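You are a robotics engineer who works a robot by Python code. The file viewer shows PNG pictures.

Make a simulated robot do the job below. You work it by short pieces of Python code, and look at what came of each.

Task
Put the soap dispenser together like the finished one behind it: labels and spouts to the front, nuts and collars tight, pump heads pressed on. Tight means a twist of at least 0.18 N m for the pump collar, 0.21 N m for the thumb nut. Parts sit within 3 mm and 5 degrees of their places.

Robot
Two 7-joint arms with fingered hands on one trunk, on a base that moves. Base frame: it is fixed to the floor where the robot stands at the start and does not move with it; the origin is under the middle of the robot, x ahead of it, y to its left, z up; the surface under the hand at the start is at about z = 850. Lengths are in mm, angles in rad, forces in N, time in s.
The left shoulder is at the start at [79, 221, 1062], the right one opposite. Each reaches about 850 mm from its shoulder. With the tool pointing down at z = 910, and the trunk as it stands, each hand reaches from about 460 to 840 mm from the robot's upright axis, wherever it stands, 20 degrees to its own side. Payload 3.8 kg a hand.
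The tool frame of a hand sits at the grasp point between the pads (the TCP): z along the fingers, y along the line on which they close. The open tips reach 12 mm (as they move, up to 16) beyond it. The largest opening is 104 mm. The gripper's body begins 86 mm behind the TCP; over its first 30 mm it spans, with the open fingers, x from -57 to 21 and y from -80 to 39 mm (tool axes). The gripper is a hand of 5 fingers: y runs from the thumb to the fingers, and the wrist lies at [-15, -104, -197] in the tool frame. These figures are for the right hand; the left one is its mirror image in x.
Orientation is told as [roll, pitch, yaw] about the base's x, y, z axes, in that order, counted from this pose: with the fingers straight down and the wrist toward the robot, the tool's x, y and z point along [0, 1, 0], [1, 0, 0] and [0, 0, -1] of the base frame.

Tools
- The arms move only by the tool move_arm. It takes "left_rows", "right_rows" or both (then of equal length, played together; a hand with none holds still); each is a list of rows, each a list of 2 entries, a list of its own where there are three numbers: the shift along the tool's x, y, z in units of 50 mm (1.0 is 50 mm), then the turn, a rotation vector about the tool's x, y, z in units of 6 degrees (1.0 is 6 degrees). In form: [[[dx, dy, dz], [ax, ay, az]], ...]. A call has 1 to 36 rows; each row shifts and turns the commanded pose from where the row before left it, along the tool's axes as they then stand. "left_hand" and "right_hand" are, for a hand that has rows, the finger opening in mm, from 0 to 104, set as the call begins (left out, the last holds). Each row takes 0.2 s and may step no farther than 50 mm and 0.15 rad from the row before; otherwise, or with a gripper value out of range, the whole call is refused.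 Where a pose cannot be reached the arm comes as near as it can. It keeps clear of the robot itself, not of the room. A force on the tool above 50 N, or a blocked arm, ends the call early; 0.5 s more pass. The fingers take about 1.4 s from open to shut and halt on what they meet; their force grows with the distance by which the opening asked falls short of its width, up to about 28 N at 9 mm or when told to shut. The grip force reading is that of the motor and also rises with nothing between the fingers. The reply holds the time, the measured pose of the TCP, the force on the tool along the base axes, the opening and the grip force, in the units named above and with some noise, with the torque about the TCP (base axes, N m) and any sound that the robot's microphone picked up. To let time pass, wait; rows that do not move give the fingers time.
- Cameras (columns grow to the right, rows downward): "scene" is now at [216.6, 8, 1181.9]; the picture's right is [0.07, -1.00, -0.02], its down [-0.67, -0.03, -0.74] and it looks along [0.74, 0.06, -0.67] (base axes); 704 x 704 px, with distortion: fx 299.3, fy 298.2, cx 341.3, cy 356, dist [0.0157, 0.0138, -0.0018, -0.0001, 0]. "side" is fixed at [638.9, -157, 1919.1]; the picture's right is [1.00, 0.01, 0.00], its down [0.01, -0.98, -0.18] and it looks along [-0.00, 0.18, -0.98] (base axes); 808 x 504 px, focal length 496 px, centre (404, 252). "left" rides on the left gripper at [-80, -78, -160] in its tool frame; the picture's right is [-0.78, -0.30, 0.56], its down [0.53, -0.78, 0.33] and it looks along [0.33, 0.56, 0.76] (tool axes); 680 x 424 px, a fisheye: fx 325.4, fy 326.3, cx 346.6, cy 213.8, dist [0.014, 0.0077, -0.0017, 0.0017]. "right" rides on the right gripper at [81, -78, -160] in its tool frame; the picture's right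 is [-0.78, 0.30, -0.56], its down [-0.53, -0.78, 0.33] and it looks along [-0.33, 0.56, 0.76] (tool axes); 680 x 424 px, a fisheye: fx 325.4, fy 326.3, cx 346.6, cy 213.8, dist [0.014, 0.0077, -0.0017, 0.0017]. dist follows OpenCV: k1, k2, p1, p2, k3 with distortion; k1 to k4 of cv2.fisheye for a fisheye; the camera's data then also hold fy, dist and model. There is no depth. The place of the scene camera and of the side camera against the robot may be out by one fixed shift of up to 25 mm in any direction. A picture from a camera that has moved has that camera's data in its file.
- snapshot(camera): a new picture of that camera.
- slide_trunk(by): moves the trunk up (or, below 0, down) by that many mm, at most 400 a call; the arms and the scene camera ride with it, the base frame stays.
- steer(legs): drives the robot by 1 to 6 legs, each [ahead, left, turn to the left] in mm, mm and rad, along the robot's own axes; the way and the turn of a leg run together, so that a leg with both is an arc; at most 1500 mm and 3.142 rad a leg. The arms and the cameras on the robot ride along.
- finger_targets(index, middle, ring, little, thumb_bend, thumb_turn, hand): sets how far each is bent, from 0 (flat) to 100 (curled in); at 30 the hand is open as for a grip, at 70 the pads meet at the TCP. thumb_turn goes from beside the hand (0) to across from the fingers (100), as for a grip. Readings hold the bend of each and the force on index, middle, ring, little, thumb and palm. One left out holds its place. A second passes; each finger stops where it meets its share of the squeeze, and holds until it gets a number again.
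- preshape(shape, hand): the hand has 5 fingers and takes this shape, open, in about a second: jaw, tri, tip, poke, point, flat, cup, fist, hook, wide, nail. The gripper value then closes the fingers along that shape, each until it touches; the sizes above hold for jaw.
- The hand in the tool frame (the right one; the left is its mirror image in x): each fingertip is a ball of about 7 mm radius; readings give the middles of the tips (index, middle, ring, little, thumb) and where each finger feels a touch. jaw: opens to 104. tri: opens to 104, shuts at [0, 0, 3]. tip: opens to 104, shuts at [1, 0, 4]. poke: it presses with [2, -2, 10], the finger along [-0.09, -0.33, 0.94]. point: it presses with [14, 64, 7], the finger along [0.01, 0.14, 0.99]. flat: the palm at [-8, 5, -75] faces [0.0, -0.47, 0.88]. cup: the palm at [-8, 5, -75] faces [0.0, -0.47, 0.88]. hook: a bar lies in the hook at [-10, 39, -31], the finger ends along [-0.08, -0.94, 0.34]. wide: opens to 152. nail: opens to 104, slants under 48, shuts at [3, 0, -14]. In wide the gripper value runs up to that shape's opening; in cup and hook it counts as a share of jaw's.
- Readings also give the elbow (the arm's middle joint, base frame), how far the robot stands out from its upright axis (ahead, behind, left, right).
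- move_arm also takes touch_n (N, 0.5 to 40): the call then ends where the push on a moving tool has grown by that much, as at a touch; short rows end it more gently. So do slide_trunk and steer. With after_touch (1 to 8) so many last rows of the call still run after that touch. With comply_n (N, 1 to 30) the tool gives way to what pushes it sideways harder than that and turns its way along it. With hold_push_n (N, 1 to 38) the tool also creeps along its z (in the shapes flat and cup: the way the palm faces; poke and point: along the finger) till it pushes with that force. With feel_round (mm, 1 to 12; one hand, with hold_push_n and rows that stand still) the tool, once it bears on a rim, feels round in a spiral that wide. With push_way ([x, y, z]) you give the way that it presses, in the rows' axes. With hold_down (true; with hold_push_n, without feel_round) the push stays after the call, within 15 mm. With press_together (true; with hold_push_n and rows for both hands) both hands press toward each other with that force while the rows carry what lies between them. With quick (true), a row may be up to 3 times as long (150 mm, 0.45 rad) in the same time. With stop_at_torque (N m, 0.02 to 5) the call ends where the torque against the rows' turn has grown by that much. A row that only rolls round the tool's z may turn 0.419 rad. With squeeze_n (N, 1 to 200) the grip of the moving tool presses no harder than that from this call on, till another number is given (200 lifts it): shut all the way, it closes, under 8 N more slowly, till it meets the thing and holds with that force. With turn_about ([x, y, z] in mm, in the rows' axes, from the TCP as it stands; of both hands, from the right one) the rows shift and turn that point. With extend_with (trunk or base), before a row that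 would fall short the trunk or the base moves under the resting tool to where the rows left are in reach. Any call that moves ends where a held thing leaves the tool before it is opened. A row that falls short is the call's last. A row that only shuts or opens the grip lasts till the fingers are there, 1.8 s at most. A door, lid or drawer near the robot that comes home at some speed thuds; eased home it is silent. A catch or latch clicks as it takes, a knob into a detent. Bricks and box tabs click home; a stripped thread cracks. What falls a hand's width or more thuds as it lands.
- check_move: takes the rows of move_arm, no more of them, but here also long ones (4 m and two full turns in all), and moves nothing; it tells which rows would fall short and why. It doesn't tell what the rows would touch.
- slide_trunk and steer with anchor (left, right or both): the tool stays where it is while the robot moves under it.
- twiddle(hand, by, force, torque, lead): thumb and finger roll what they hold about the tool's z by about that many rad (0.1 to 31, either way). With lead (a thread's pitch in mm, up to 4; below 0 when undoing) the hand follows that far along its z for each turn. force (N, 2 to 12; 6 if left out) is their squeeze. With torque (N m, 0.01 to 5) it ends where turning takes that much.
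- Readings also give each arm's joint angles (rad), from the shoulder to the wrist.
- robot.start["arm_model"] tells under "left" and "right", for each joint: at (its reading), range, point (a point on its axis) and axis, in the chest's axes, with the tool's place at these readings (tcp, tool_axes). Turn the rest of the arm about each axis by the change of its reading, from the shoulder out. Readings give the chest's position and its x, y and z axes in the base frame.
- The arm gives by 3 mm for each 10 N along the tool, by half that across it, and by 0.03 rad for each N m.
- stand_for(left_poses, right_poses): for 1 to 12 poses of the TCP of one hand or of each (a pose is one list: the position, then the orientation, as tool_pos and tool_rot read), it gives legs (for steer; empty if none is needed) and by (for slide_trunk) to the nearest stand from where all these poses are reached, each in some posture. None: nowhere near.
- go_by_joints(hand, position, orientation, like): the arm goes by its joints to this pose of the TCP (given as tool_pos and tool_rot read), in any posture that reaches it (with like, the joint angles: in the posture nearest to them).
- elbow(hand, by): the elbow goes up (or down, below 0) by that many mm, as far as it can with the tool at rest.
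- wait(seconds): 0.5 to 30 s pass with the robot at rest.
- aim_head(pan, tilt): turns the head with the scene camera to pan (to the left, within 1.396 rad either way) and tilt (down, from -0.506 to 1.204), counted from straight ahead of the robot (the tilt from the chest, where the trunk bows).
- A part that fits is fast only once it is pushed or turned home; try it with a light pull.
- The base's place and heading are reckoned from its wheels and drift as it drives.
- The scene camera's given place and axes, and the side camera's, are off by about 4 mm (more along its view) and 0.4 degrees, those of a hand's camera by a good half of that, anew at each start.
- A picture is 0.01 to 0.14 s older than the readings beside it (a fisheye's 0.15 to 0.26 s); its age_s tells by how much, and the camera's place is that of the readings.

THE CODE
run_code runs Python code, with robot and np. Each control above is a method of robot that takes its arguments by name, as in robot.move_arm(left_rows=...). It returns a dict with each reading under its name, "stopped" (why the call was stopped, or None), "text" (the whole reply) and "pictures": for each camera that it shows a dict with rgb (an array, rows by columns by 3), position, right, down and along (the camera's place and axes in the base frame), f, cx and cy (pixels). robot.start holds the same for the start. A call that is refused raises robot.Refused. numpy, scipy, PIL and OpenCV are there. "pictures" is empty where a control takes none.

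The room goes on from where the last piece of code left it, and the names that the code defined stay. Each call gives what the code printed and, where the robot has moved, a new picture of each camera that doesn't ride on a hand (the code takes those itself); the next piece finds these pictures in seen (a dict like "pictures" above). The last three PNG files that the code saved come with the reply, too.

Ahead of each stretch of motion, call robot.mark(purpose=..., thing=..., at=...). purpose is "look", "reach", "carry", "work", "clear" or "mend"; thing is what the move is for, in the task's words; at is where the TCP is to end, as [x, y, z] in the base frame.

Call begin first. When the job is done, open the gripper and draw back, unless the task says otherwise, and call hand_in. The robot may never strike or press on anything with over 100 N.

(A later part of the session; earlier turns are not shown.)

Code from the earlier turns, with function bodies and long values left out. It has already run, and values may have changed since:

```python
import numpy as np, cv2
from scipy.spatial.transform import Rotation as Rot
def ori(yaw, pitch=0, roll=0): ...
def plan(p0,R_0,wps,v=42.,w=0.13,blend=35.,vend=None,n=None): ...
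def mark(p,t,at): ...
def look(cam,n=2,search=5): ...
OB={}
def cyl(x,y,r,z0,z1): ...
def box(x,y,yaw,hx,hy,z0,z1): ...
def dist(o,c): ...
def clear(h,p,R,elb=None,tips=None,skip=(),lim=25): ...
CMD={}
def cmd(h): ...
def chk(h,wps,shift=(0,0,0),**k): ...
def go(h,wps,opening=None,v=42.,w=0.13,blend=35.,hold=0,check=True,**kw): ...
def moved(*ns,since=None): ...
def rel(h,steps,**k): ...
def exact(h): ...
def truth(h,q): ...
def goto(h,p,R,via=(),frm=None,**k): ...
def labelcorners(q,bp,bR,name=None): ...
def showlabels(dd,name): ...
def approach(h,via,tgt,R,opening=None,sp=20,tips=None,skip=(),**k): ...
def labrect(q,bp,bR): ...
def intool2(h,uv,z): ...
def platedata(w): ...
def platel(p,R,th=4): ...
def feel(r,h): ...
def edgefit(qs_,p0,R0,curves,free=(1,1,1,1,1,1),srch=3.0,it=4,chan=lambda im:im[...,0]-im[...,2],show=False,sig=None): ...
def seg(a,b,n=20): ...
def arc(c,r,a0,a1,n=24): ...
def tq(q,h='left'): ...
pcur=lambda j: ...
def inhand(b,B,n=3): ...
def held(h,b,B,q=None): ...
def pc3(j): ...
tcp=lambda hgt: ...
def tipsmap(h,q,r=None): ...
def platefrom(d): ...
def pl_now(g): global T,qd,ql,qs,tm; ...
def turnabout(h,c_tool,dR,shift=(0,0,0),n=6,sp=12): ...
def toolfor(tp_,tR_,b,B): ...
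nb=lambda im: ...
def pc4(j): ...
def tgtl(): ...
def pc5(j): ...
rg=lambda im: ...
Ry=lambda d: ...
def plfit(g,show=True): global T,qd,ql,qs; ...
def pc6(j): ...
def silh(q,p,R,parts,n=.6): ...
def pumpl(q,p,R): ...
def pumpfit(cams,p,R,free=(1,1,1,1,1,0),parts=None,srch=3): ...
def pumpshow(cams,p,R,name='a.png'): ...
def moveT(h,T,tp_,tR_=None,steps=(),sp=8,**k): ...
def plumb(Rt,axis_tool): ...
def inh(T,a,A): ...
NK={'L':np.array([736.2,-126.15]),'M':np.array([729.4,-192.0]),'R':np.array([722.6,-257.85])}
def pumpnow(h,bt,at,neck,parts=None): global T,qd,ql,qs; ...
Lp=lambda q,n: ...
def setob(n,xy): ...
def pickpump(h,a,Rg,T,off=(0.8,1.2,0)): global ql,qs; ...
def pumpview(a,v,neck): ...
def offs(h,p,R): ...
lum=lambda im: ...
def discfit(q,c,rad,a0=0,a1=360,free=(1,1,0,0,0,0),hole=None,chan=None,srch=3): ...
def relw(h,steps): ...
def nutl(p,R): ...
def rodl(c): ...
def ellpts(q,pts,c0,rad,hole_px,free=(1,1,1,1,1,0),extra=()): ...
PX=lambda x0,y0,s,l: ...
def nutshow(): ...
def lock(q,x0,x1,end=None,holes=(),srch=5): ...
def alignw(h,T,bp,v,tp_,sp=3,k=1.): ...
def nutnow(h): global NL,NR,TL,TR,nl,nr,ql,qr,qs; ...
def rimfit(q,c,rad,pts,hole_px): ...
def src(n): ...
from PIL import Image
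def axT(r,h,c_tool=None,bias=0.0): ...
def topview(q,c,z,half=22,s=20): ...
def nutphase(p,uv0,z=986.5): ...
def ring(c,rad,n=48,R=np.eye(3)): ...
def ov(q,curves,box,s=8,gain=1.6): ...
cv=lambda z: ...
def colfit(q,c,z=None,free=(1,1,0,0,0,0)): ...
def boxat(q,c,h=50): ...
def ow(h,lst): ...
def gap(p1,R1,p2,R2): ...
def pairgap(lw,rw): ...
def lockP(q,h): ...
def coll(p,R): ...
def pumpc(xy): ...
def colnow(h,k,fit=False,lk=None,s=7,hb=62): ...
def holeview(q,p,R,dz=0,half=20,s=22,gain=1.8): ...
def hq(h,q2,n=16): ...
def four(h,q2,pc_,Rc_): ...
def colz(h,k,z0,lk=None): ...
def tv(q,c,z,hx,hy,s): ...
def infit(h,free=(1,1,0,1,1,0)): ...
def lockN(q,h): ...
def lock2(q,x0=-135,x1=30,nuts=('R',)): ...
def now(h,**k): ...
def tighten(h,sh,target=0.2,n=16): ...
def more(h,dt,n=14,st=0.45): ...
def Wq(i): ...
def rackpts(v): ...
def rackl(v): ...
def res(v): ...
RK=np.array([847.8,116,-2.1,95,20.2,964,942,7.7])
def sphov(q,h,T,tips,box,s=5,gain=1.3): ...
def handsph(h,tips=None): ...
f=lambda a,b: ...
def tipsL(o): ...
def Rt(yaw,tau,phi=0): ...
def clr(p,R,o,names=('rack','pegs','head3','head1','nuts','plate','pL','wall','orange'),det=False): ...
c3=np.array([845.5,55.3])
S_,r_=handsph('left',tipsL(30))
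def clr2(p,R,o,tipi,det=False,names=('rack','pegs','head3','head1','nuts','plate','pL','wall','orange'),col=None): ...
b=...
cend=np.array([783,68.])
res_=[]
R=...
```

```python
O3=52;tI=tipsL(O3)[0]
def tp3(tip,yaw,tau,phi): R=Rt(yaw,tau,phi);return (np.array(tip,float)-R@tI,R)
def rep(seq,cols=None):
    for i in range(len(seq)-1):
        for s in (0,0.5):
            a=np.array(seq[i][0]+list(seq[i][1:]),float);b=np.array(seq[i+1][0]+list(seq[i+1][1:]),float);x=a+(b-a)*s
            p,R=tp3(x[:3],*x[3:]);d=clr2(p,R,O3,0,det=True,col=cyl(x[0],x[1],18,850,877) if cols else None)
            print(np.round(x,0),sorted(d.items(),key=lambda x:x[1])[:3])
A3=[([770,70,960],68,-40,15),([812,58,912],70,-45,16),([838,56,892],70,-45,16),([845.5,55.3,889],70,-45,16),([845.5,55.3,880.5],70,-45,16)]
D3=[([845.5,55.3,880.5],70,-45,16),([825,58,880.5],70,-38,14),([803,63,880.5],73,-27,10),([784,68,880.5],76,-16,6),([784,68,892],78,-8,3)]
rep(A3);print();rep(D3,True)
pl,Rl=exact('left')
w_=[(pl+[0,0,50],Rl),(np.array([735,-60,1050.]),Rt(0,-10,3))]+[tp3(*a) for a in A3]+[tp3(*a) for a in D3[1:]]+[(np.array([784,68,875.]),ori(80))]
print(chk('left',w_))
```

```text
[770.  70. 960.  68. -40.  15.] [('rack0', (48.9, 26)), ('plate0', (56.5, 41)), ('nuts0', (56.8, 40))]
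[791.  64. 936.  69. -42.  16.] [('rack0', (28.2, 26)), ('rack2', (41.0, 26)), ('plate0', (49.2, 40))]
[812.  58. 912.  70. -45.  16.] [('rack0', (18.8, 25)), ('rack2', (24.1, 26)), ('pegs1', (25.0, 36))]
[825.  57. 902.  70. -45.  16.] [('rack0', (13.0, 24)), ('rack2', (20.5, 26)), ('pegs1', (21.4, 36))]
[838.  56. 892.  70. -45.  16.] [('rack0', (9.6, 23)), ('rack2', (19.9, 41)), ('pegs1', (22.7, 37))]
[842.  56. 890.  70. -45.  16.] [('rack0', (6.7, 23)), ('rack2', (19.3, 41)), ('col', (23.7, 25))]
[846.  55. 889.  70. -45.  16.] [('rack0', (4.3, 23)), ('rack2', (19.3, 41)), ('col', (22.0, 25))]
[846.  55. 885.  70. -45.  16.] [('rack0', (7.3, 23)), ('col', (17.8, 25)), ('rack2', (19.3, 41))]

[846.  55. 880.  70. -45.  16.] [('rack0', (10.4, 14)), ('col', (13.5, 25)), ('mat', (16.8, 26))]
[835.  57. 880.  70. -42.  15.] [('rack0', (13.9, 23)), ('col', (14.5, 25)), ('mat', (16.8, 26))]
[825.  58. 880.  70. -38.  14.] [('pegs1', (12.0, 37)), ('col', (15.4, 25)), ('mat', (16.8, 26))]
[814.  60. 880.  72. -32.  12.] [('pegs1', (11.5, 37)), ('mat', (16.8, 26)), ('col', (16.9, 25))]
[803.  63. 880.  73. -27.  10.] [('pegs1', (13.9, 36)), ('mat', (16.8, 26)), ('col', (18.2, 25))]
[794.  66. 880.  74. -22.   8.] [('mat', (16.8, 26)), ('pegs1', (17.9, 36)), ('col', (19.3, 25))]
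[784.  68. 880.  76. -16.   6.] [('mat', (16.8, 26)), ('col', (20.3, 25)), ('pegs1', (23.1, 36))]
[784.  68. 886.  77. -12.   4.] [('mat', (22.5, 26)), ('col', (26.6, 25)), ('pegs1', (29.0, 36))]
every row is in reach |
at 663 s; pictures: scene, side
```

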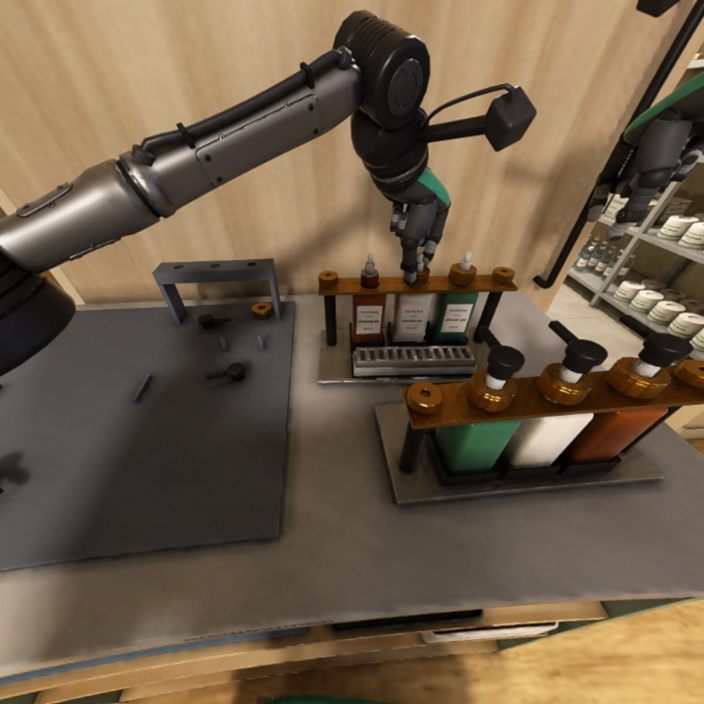

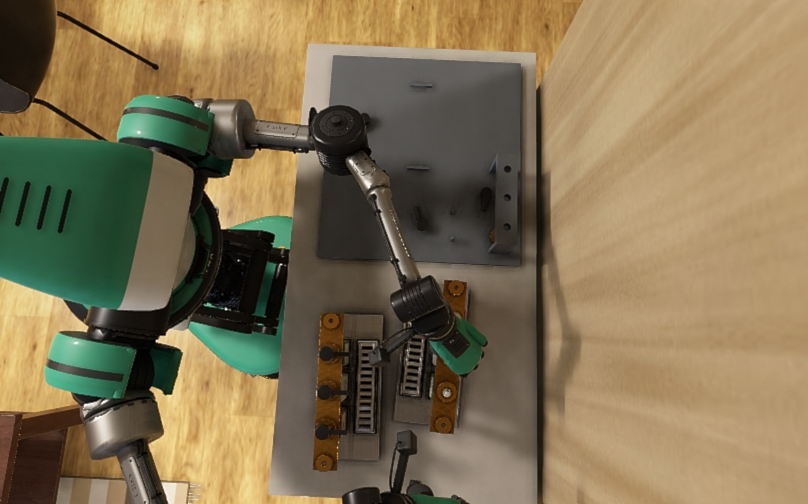

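```python
def pathclr(h,wps,o,lim=20,skip=()):
    p0,R0_=cmd(h);pe,Re=exact(h)
    for i,(p,R) in enumerate(plan(p0,R0_,wps)):
        d=clear(h,p-(p0-pe),R,None,tipsL(o)*([1,1,1] if h=='left' else [-1,1,1]),skip=skip,lim=lim)
        if d: print(i,np.round(p),d)
CMD['left']=None;pl,Rl=exact('left')
pre=tp3([800,61,922],70,-46,16)
w_=[(pl+[0,0,3],Rl,1.6),(pl+[0,0,52],Rl,25),(np.array([738,-70,1050.]),Rt(5,-12,4)),tp3([768,68,975],62,-38,14),pre+(25,)]
pathclr('left',w_,52);print(chk('left',w_))
mark('clear','pump collar',pl+[0,0,52])
r=go('left',w_[:2],opening=52)
mark('reach','pump collar',tp3([845.5,55.3,880.5],70,-46,16)[0])
r=goto('left',pre[0],pre[1],via=w_[2:4],sp=25)
ql=look('left');qs=look('scene');TL=truth('left',ql);tl=np.array(r['left_fingertips']);print('index',TL[0]+TL[1]@tl[0],tl[0])
Image.fromarray(ov(ql,rackl(RK)+[ring((*c3,877.5),17.8),ring((*c3,877.5),7.6)],(0,0,680,424),2,1.3)).save('h.png')
Image.fromarray(sphov(qs,'left',TL,tl,(100,130,380,400),5)).save('a.png')
```

```text
0 [ 730. -191.  992.] {'white': (14.0, 26), 'pM': (13.6, 26), 'plate': (8.5, 26), 'cM': (7.6, 26)}
1 [ 730. -191.  993.] {'white': (14.1, 26), 'pM': (13.6, 26), 'plate': (10.1, 26), 'cM': (7.6, 26)}
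2 [ 730. -191. 1004.] {'white': (16.8, 26), 'pM': (15.1, 26), 'cM': (8.5, 26)}
every row is in reach | 
t 665.7 stopped: None
left [729.3, -191.1, 1042.7] [  0.5  -0.1 -43.9] F [0.6, -0.5, 0.3] T [0.0, 0.01, 0.01] open 53.0 grip 0.1 [0.0, 0.0, 0.0, 0.0, 0.1, 0.0]
left joints allow a turn about the tool's z of: [0.873, -1.222]
exact [ 729.5  -191.24 1043.9 ] [  0.57  -0.16 -44.01] elbow [524.5, 163.8, 1119.1]
t 670.3 stopped: None
left [786.3, 31.6, 931.7] [-45.8  16.   69.8] F [-1.1, -0.8, 0.5] T [0.04, 0.0, -0.05] open 53.0 grip 0.1 [0.0, 0.0, 0.1, 0.0, 0.1, 0.0]
left joints allow a turn about the tool's z of: [6.283, -0.698]
exact [787.1   30.44 931.66] [-45.79  16.03  69.9 ] elbow [503.3, 325.8, 1023.2]
left 270 6 marks, px 1.13 nz [2.01 1.9  0.84] [ 0.15 -0.07  0.  ]
scene 271 9 marks, px 0.43 nz [-0.6   0.31  0.18] [ 0.02  0.01 -0.08]
index [804.    60.05 920.6 ] [-0.2 33.5  4.4]
at 670 s; pictures: scene, side, h.png, a.png
```

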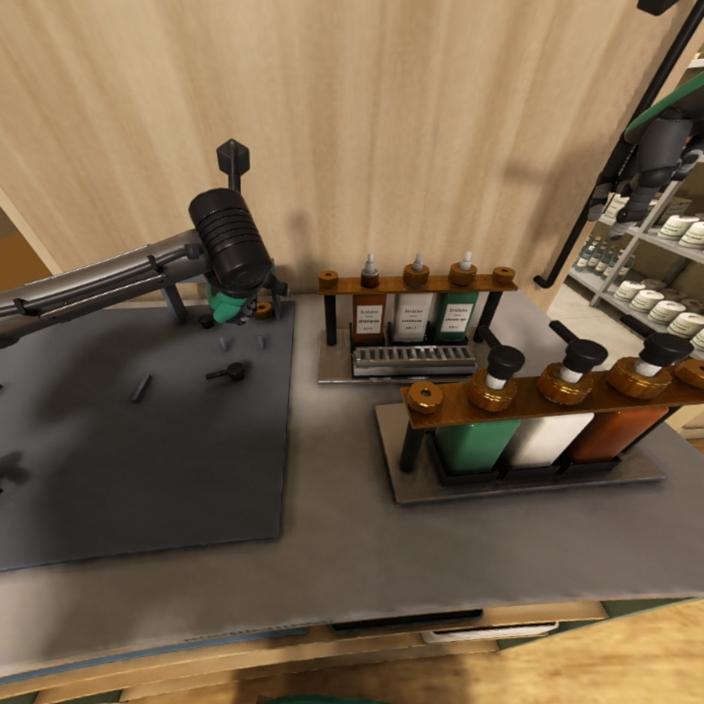

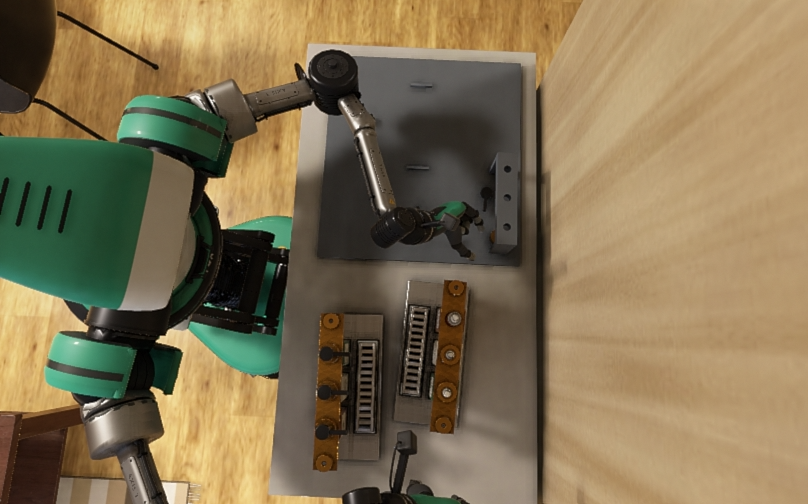

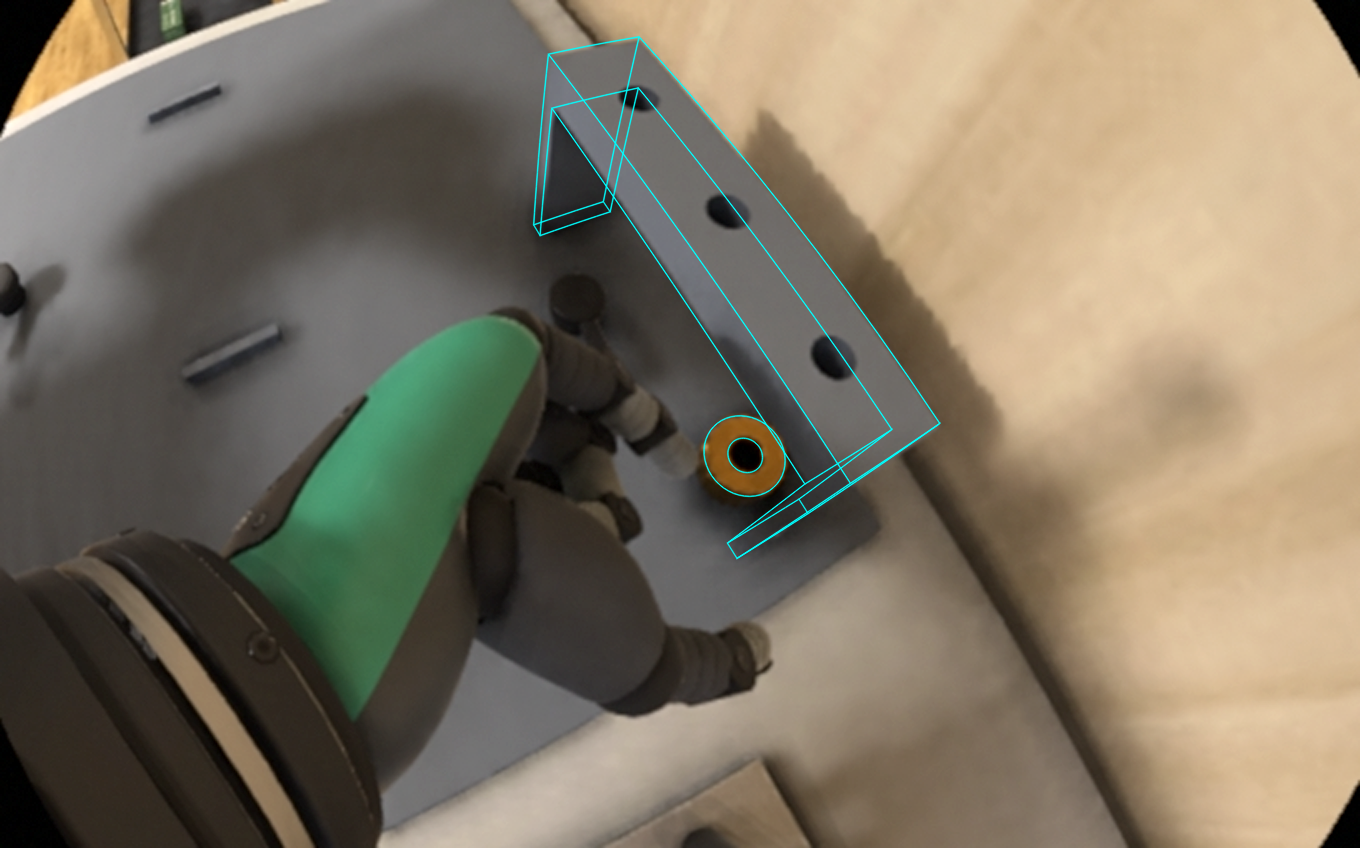

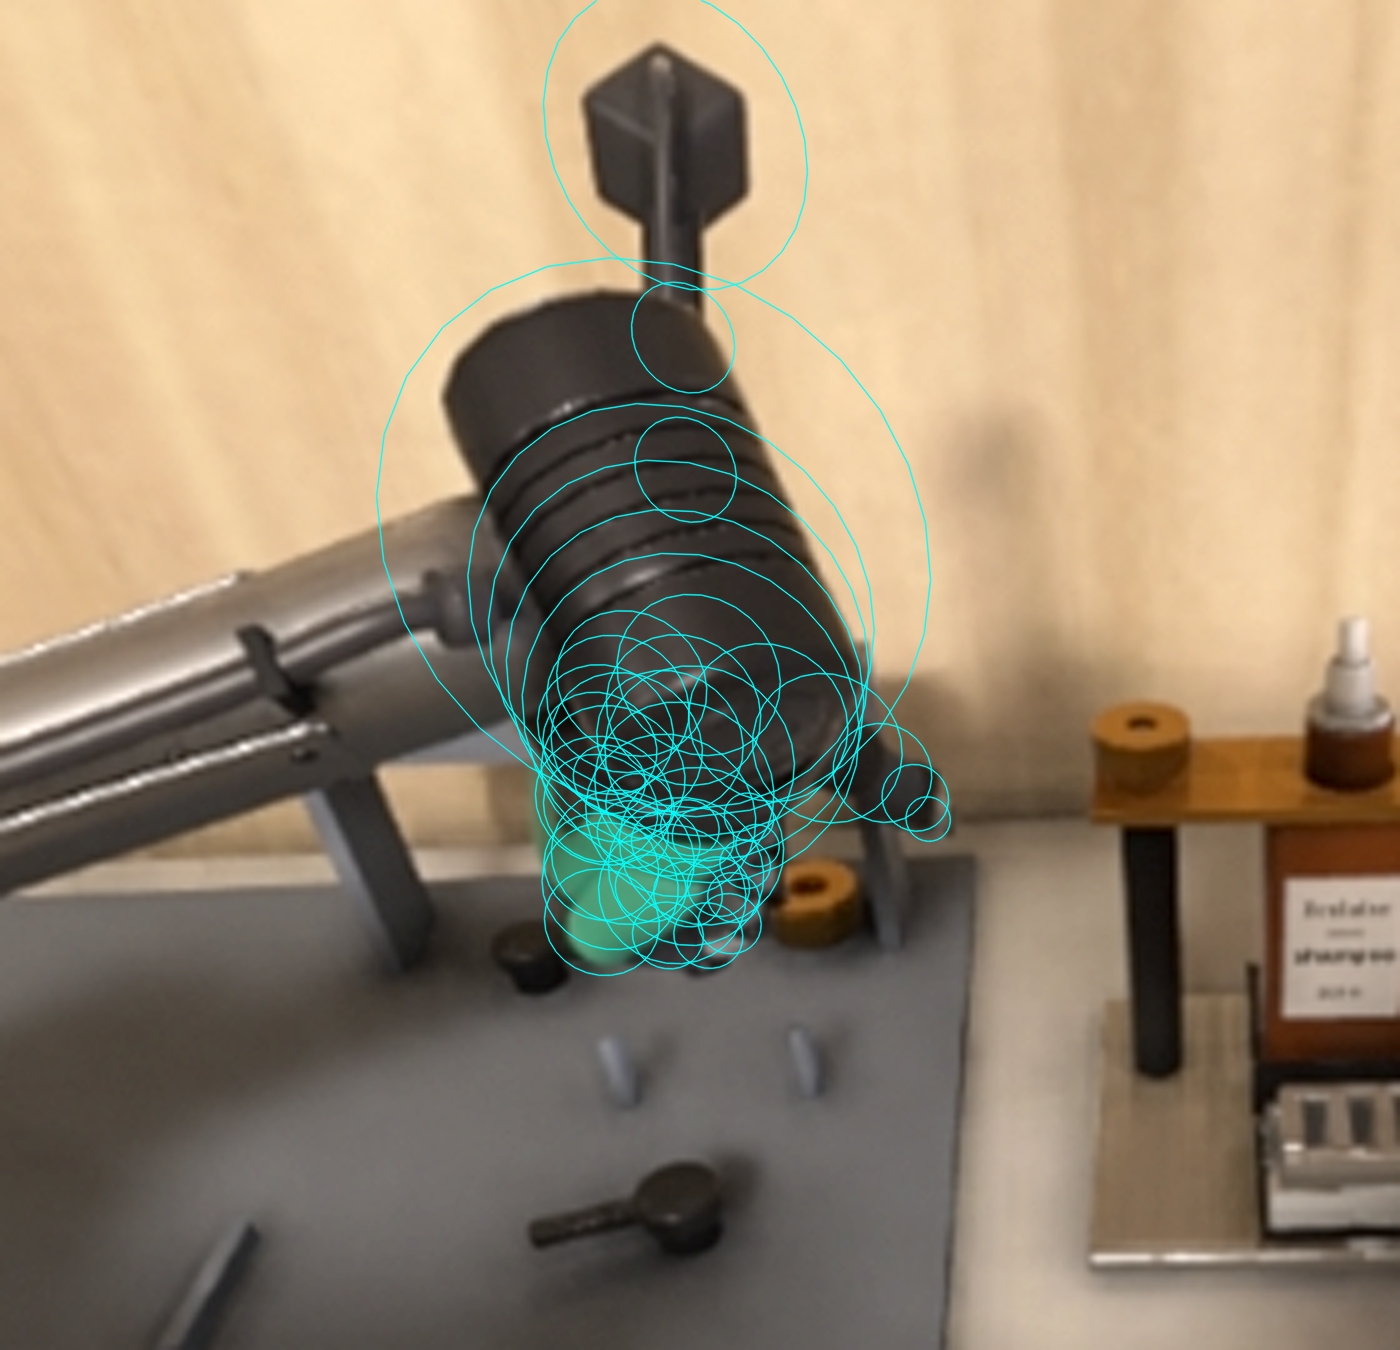

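```python
c=colfit(ql,(*c3,877.5));ix=TL[0]+TL[1]@tl[0];d=c-ix;print(d)
r=rel('left',[((d[0]-16,d[1],d[2]+18),0,12),((d[0]-2,d[1],d[2]+10.5),0,6)],touch_n=4)
ql=look('left');TL=truth('left',ql);tl=np.array(r['left_fingertips']);ix=TL[0]+TL[1]@tl[0];print('index',ix,'collar',c)
def ballc(q,x,r_=7.4):
    d=x-q['position'];d/=np.linalg.norm(d);u=np.cross(d,[0,0,1.]);u/=np.linalg.norm(u);v=np.cross(d,u);a=np.linspace(0,2*np.pi,30)
    return x+r_*(np.outer(np.cos(a),u)+np.outer(np.sin(a),v))
Image.fromarray(ov(ql,rackl(RK)+[ring(c,17.8),ring(c,7.6),ballc(ql,ix),np.array([ix,[ix[0],ix[1],877.5]])],(230,130,450,350),6,1.5)).save('a.png')
```

```text
edgefit [846.16  54.96 877.5 ] [0. 0. 0.] n 54 med px 0.16
[ 42.16  -5.09 -43.1 ]
t 673.0 stopped: None
left [828.4, 27.9, 899.3] [-45.8  16.   69.8] F [0.2, 0.6, 0.1] T [-0.02, -0.02, -0.02] open 53.0 grip 0.0 [0.0, 0.0, 0.1, 0.1, 0.1, 0.1]
left joints allow a turn about the tool's z of: [2.269, -1.047]
exact [828.24  27.66 899.92] [-45.82  16.05  69.86] elbow [507.2, 310.4, 1014.7]
left 272 4 marks, px 1.90 nz [1.32 0.71 0.03] [ 0.12 -0.02 -0.07]
index [843.41  56.78 888.6 ] collar [846.16  54.96 877.5 ]
at 673 s; pictures: scene, side, a.png
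```

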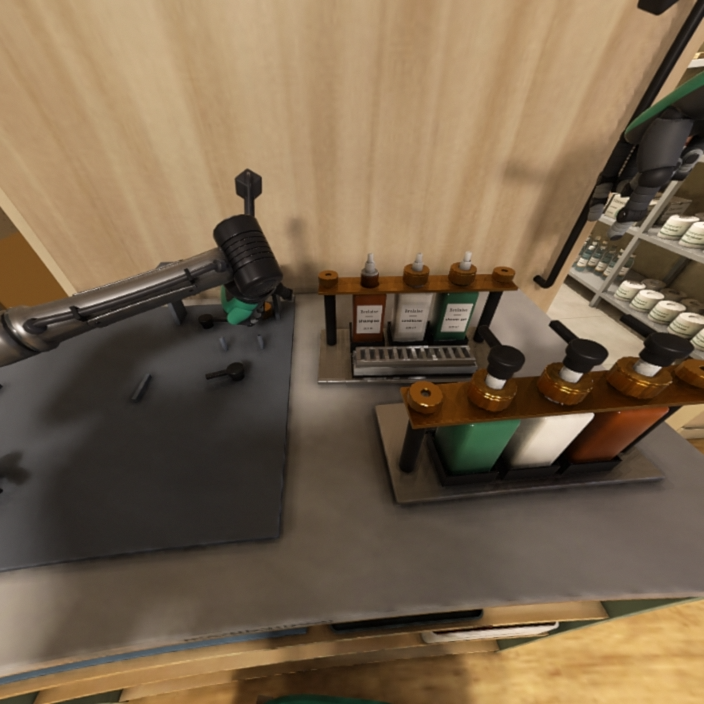

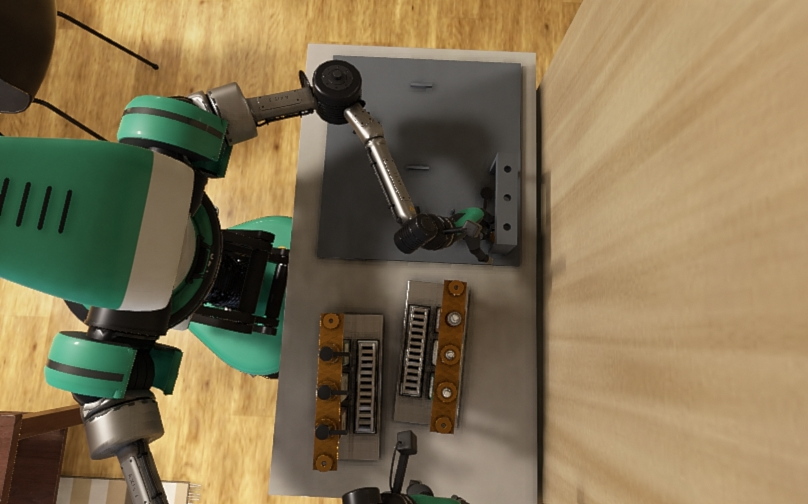

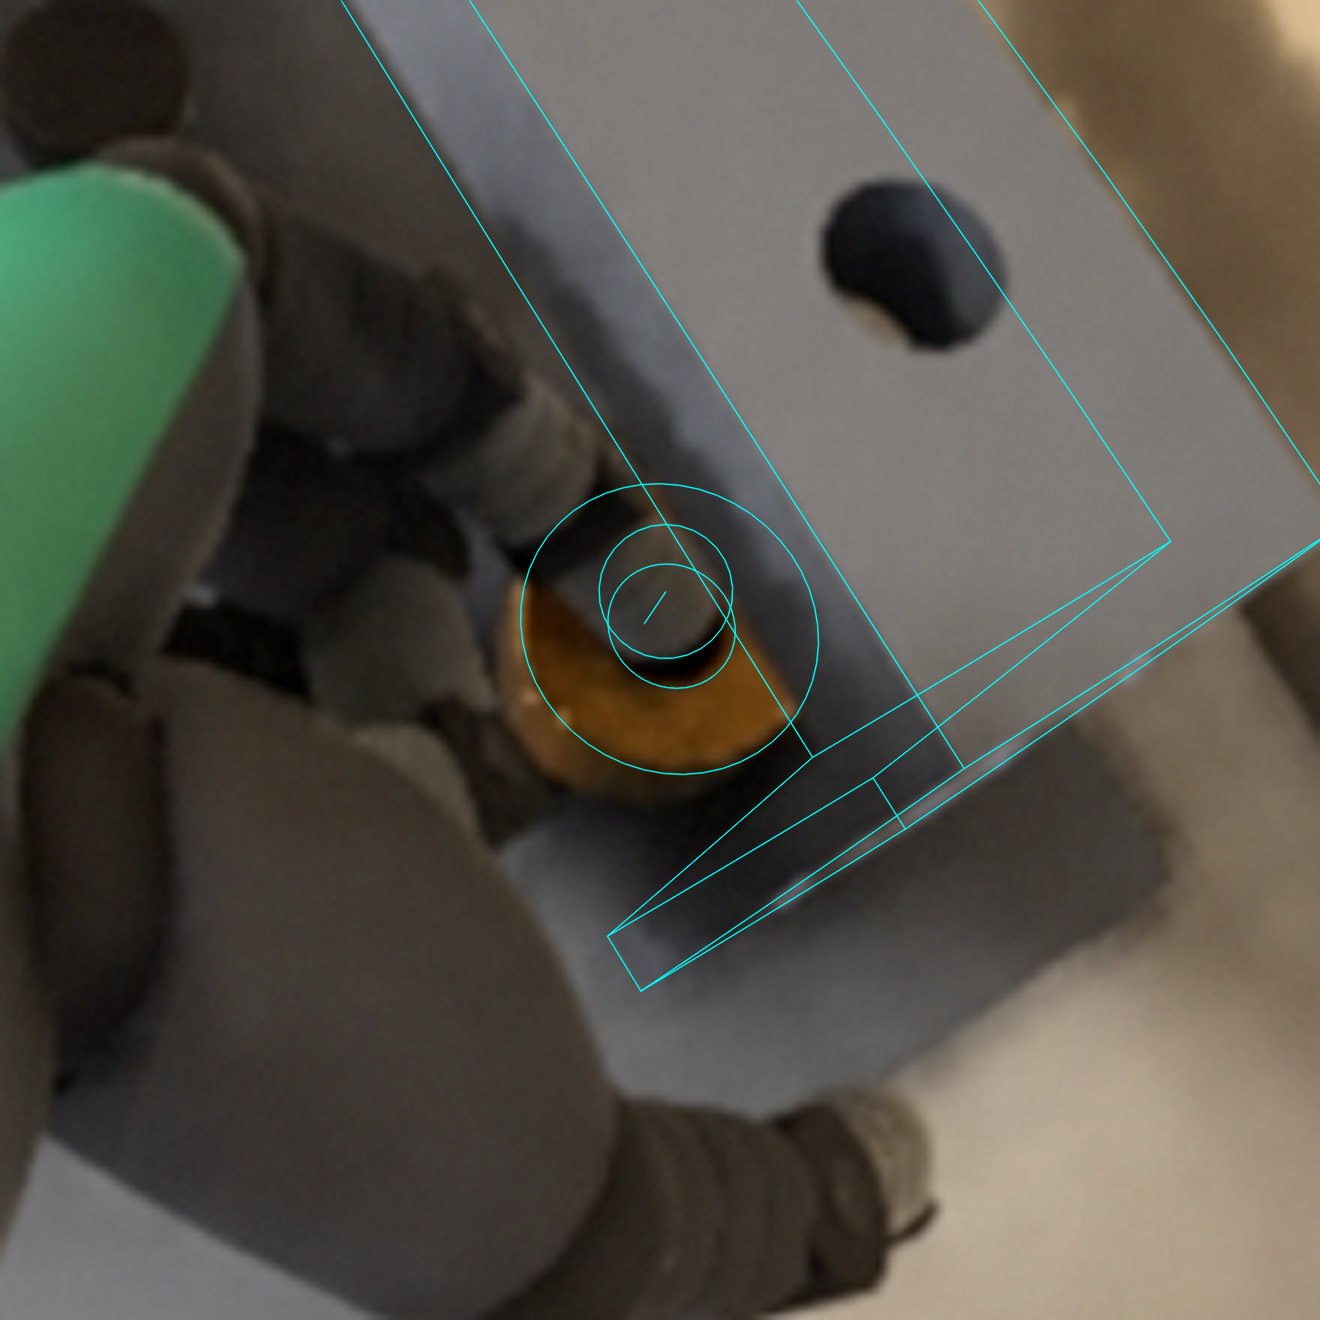

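```python
r=rel('left',[((2.2,-1.4,-3),0,2.5),((2.6,-1.6,-12),0,1.8)],touch_n=2.5);feel(r,'left')
ql=look('left');TL=truth('left',ql);tl=np.array(r['left_fingertips']);ix=TL[0]+TL[1]@tl[0];print('index',ix,'collar',c)
Image.fromarray(ov(ql,[ring(c,17.8),ring(c,7.6),ballc(ql,ix)],(270,160,410,300),8,1.7)).save('a.png')
```

```text
t 675.6 stopped: stopped in row 9 (left hand): the force on the tool changed by as much as was asked; the commanded pose now lies on the row's line, as far along as the tool got
left [830.0, 25.8, 889.7] [-45.8  15.9  69.8] F [0.7, 0.3, 0.3] T [0.0, -0.02, -0.04] open 52.2 grip 0.0 [0.6, 0.1, 0.0, 0.1, 0.1, 0.0]
left joints allow a turn about the tool's z of: [2.269, -1.222] | stopped in row 9 (left hand): the force on the tool changed by as much as was asked; the commanded pose now lies on the row's line, as far along as the tool got
exact [831.04  25.04 889.49] [-45.81  15.94  69.81] elbow [507.5, 304.2, 1010.5]
[-0.2, 33.5, 4.4] [8.7, -3.1, -46.9] [0.4, -33.7, 3.2] ['left_touch: [[6.2, 35.6, -0.4], -, -, -, -]']
left 273 3 marks, px 2.59 nz [0.62 0.81 0.99] [ 0.11  0.01 -0.02]
index [846.58  53.79 878.31] collar [846.16  54.96 877.5 ]
at 676 s; pictures: scene, side, a.png
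```

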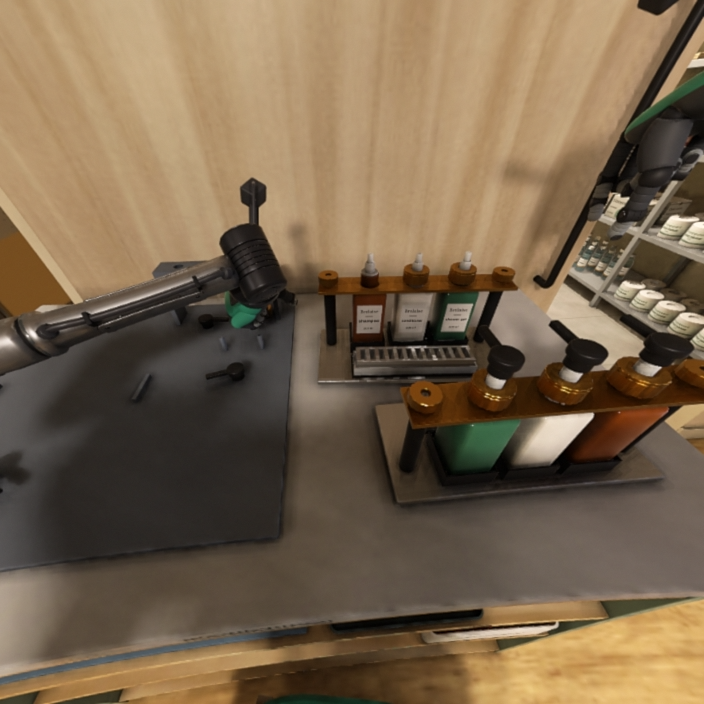

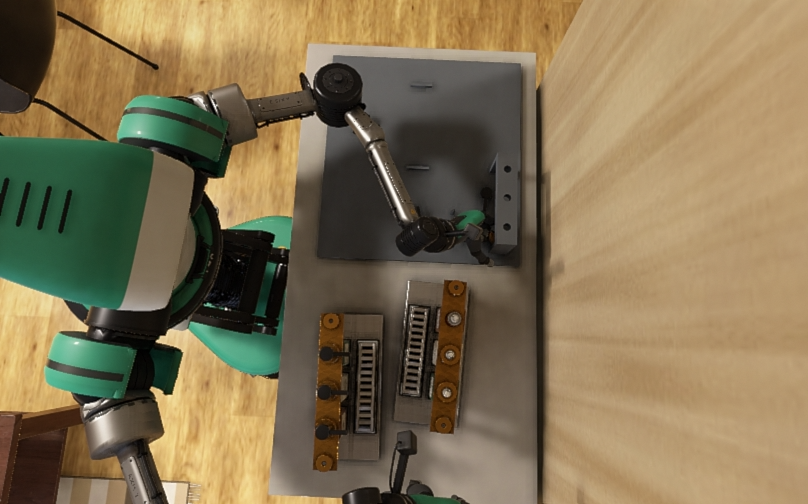

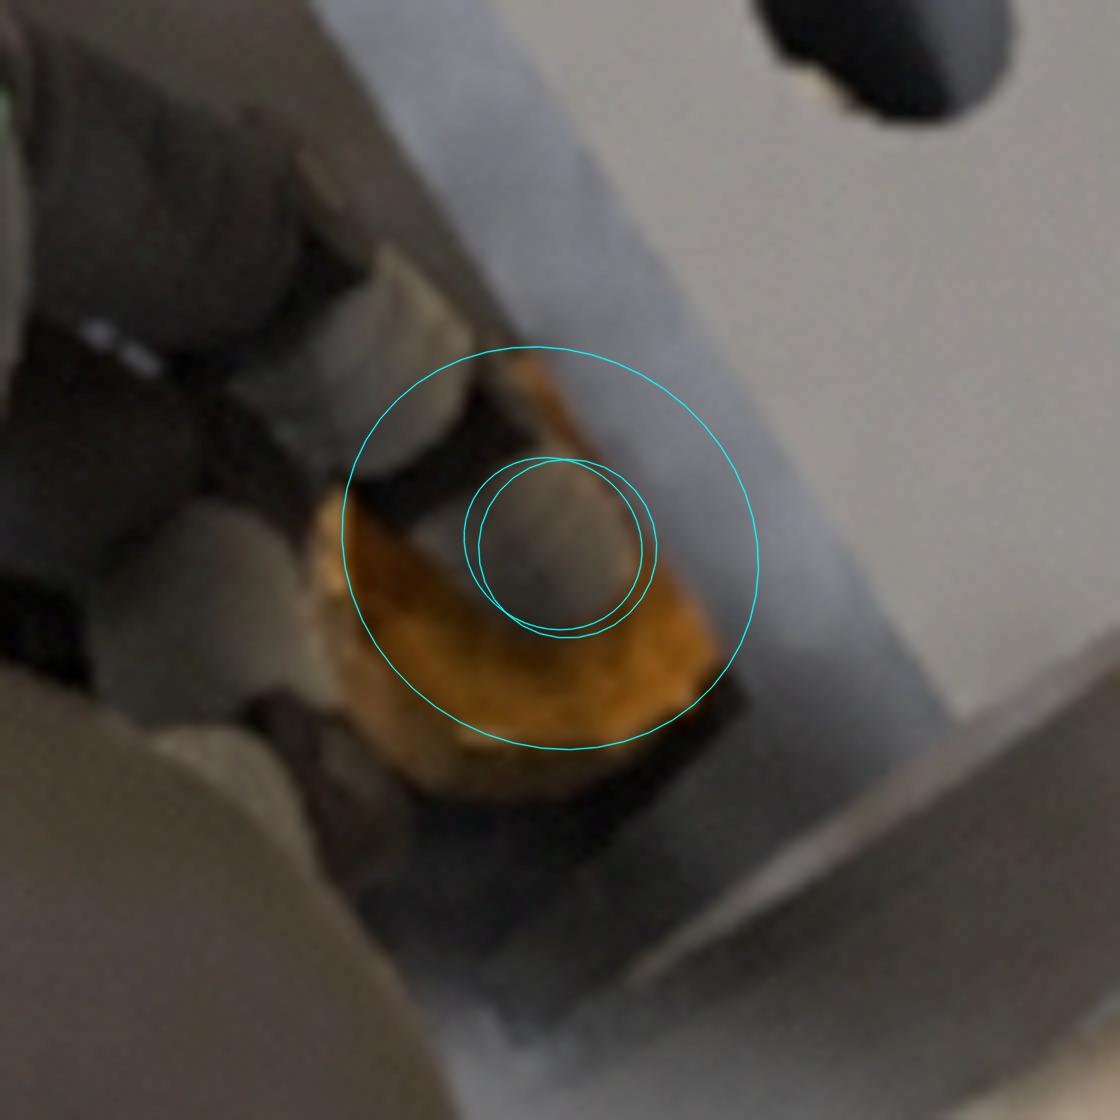

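```python
moved('col3')
pc0,Rc0=cmd('left');tip0=pc0+Rc0@tl[0];dR=Rc0@Rt(70,-46,16).T
def tw(d,yaw,tau,phi,sp): R=dR@Rt(yaw,tau,phi);return (tip0+np.array(d,float)-R@tl[0],R,sp)
w_=[tw((-8,1,0),70,-45,16,4),tw((-22,3,0),70,-38,14,6),tw((-43,8,0),73,-27,10,6),tw((-62,13,0),76,-16,6,6)]
print(chk('left',w_))
mark('carry','pump collar',w_[-1][0])
r=go('left',w_,touch_n=8,blend=8);feel(r,'left')
ql=look('left');TL=truth('left',ql);tl2=np.array(r['left_fingertips']);ix=TL[0]+TL[1]@tl2[0];print('index',ix)
c=np.r_[ix[:2],877.5]
Image.fromarray(ov(ql,[ring(c,17.8),ballc(ql,ix)],(200,100,500,380),4,1.7)).save('a.png')
```

```text
every row is in reach | 
t 678.7 stopped: None
left [773.4, 34.4, 885.2] [-16.    5.9  76.1] F [0.5, 0.2, -0.6] T [0.01, 0.03, 0.0] open 52.2 grip 0.1 [0.2, 0.0, 0.0, 0.0, 0.0, 0.0]
left joints allow a turn about the tool's z of: [5.061, -0.698]
exact [774.16  33.89 884.85] [-16.06   5.91  76.11] elbow [527.2, 255.0, 1043.2]
[-0.2, 33.5, 4.4] [8.7, -3.1, -46.9] [0.4, -33.7, 3.2] []
left 274 3 marks, px 1.88 nz [1.75 1.38 1.44] [ 0.02 -0.09  0.02]
index [786.24  66.41 878.36]
at 679 s; pictures: scene, side, a.png
```

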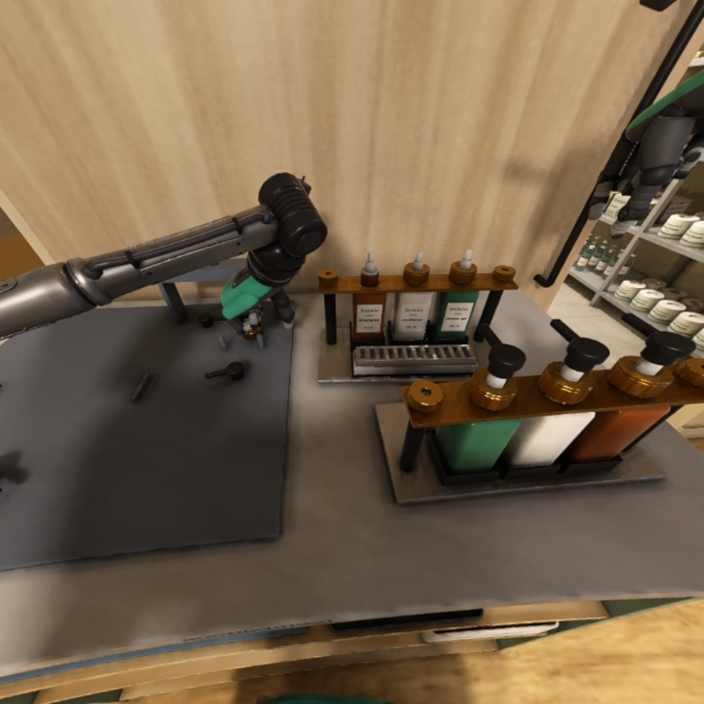

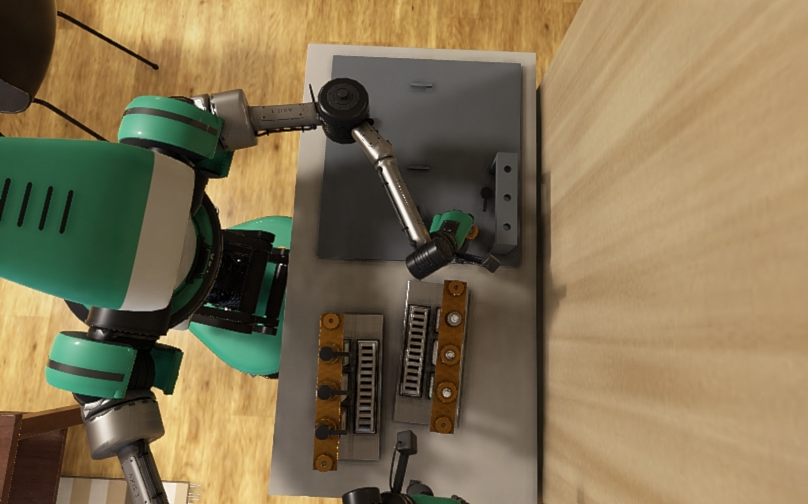

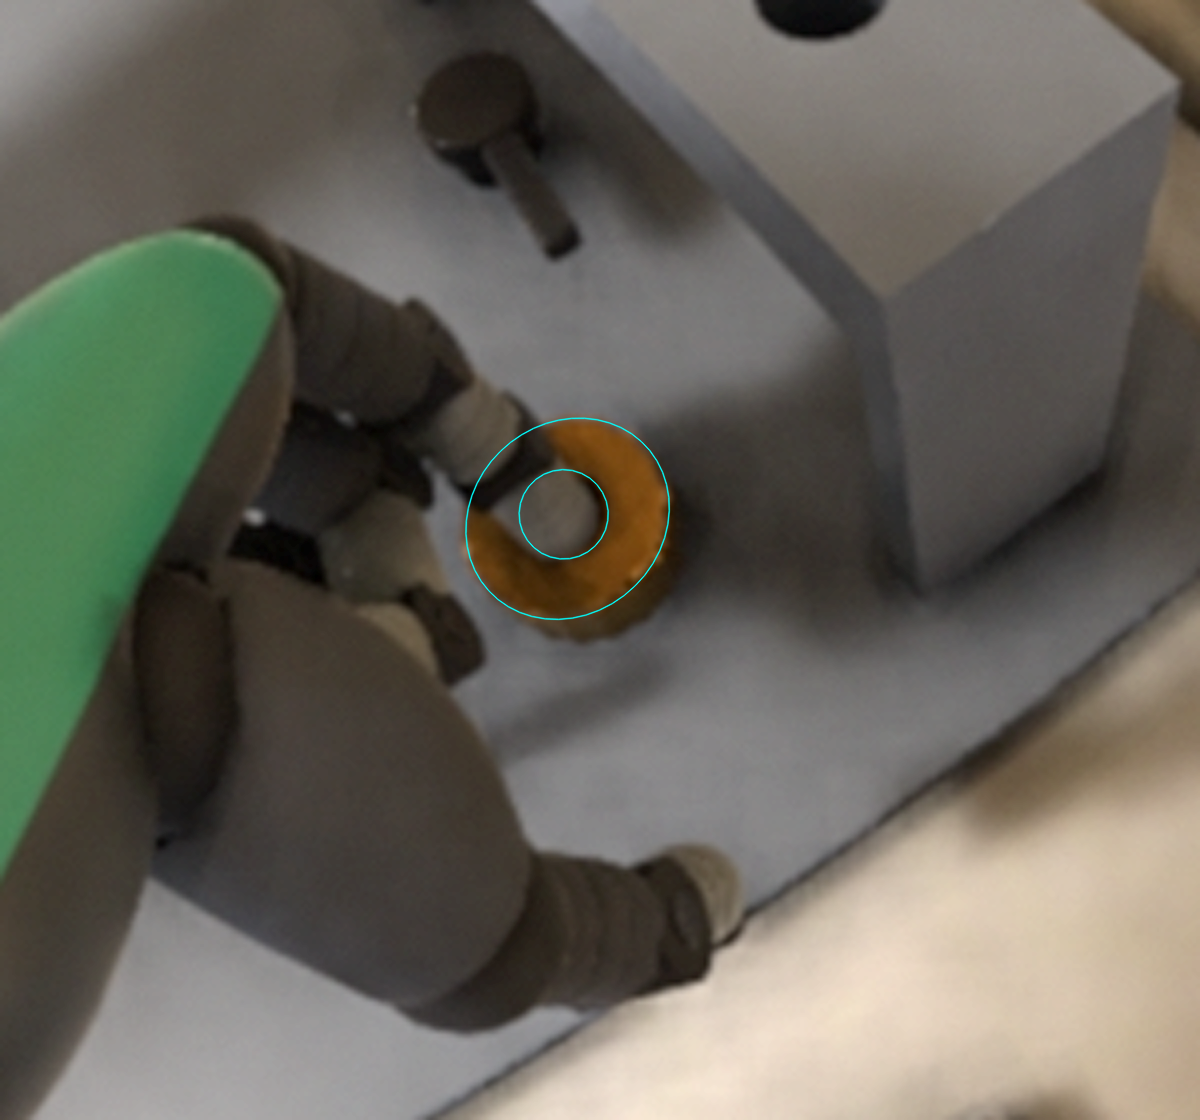

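```python
c=np.array([786.3,66.3,877.5]);dT=TL[0]-exact('left')[0]
pe,Re=exact('left')
mark('reach','pump collar',[786.3,66.3,875])
r=goto('left',np.r_[c[:2],895]-dT,ori(80),via=[(pe+[0,0,13],Re,6)],sp=12,blend=8)
ql=look('left');TL=truth('left',ql);c=colfit(ql,c);print('collar - TCP',c-TL[0])
Image.fromarray(ov(ql,[ring(c,17.8),ring(c,7.6)],(200,100,500,380),4,1.7)).save('a.png')
```

```text
t 680.6 stopped: None
left [782.4, 66.2, 895.5] [ 0.1 -0.1 79.9] F [-0.2, -0.4, -0.4] T [-0.01, 0.0, 0.01] open 52.2 grip 0.0 [0.0, 0.1, 0.0, 0.0, 0.0, 0.0]
left joints allow a turn about the tool's z of: [3.491, -0.524]
exact [783.06  65.42 895.34] [ 0.07 -0.11 79.82] elbow [530.1, 211.2, 1100.1]
left 275 4 marks, px 1.20 nz [-0.99  2.65  0.21] [-0.04  0.06 -0.01]
edgefit [782.01  68.29 877.5 ] [0. 0. 0.] n 54 med px 0.26
collar - TCP [ -0.55   1.09 -17.91]
at 681 s; pictures: scene, side, a.png
```

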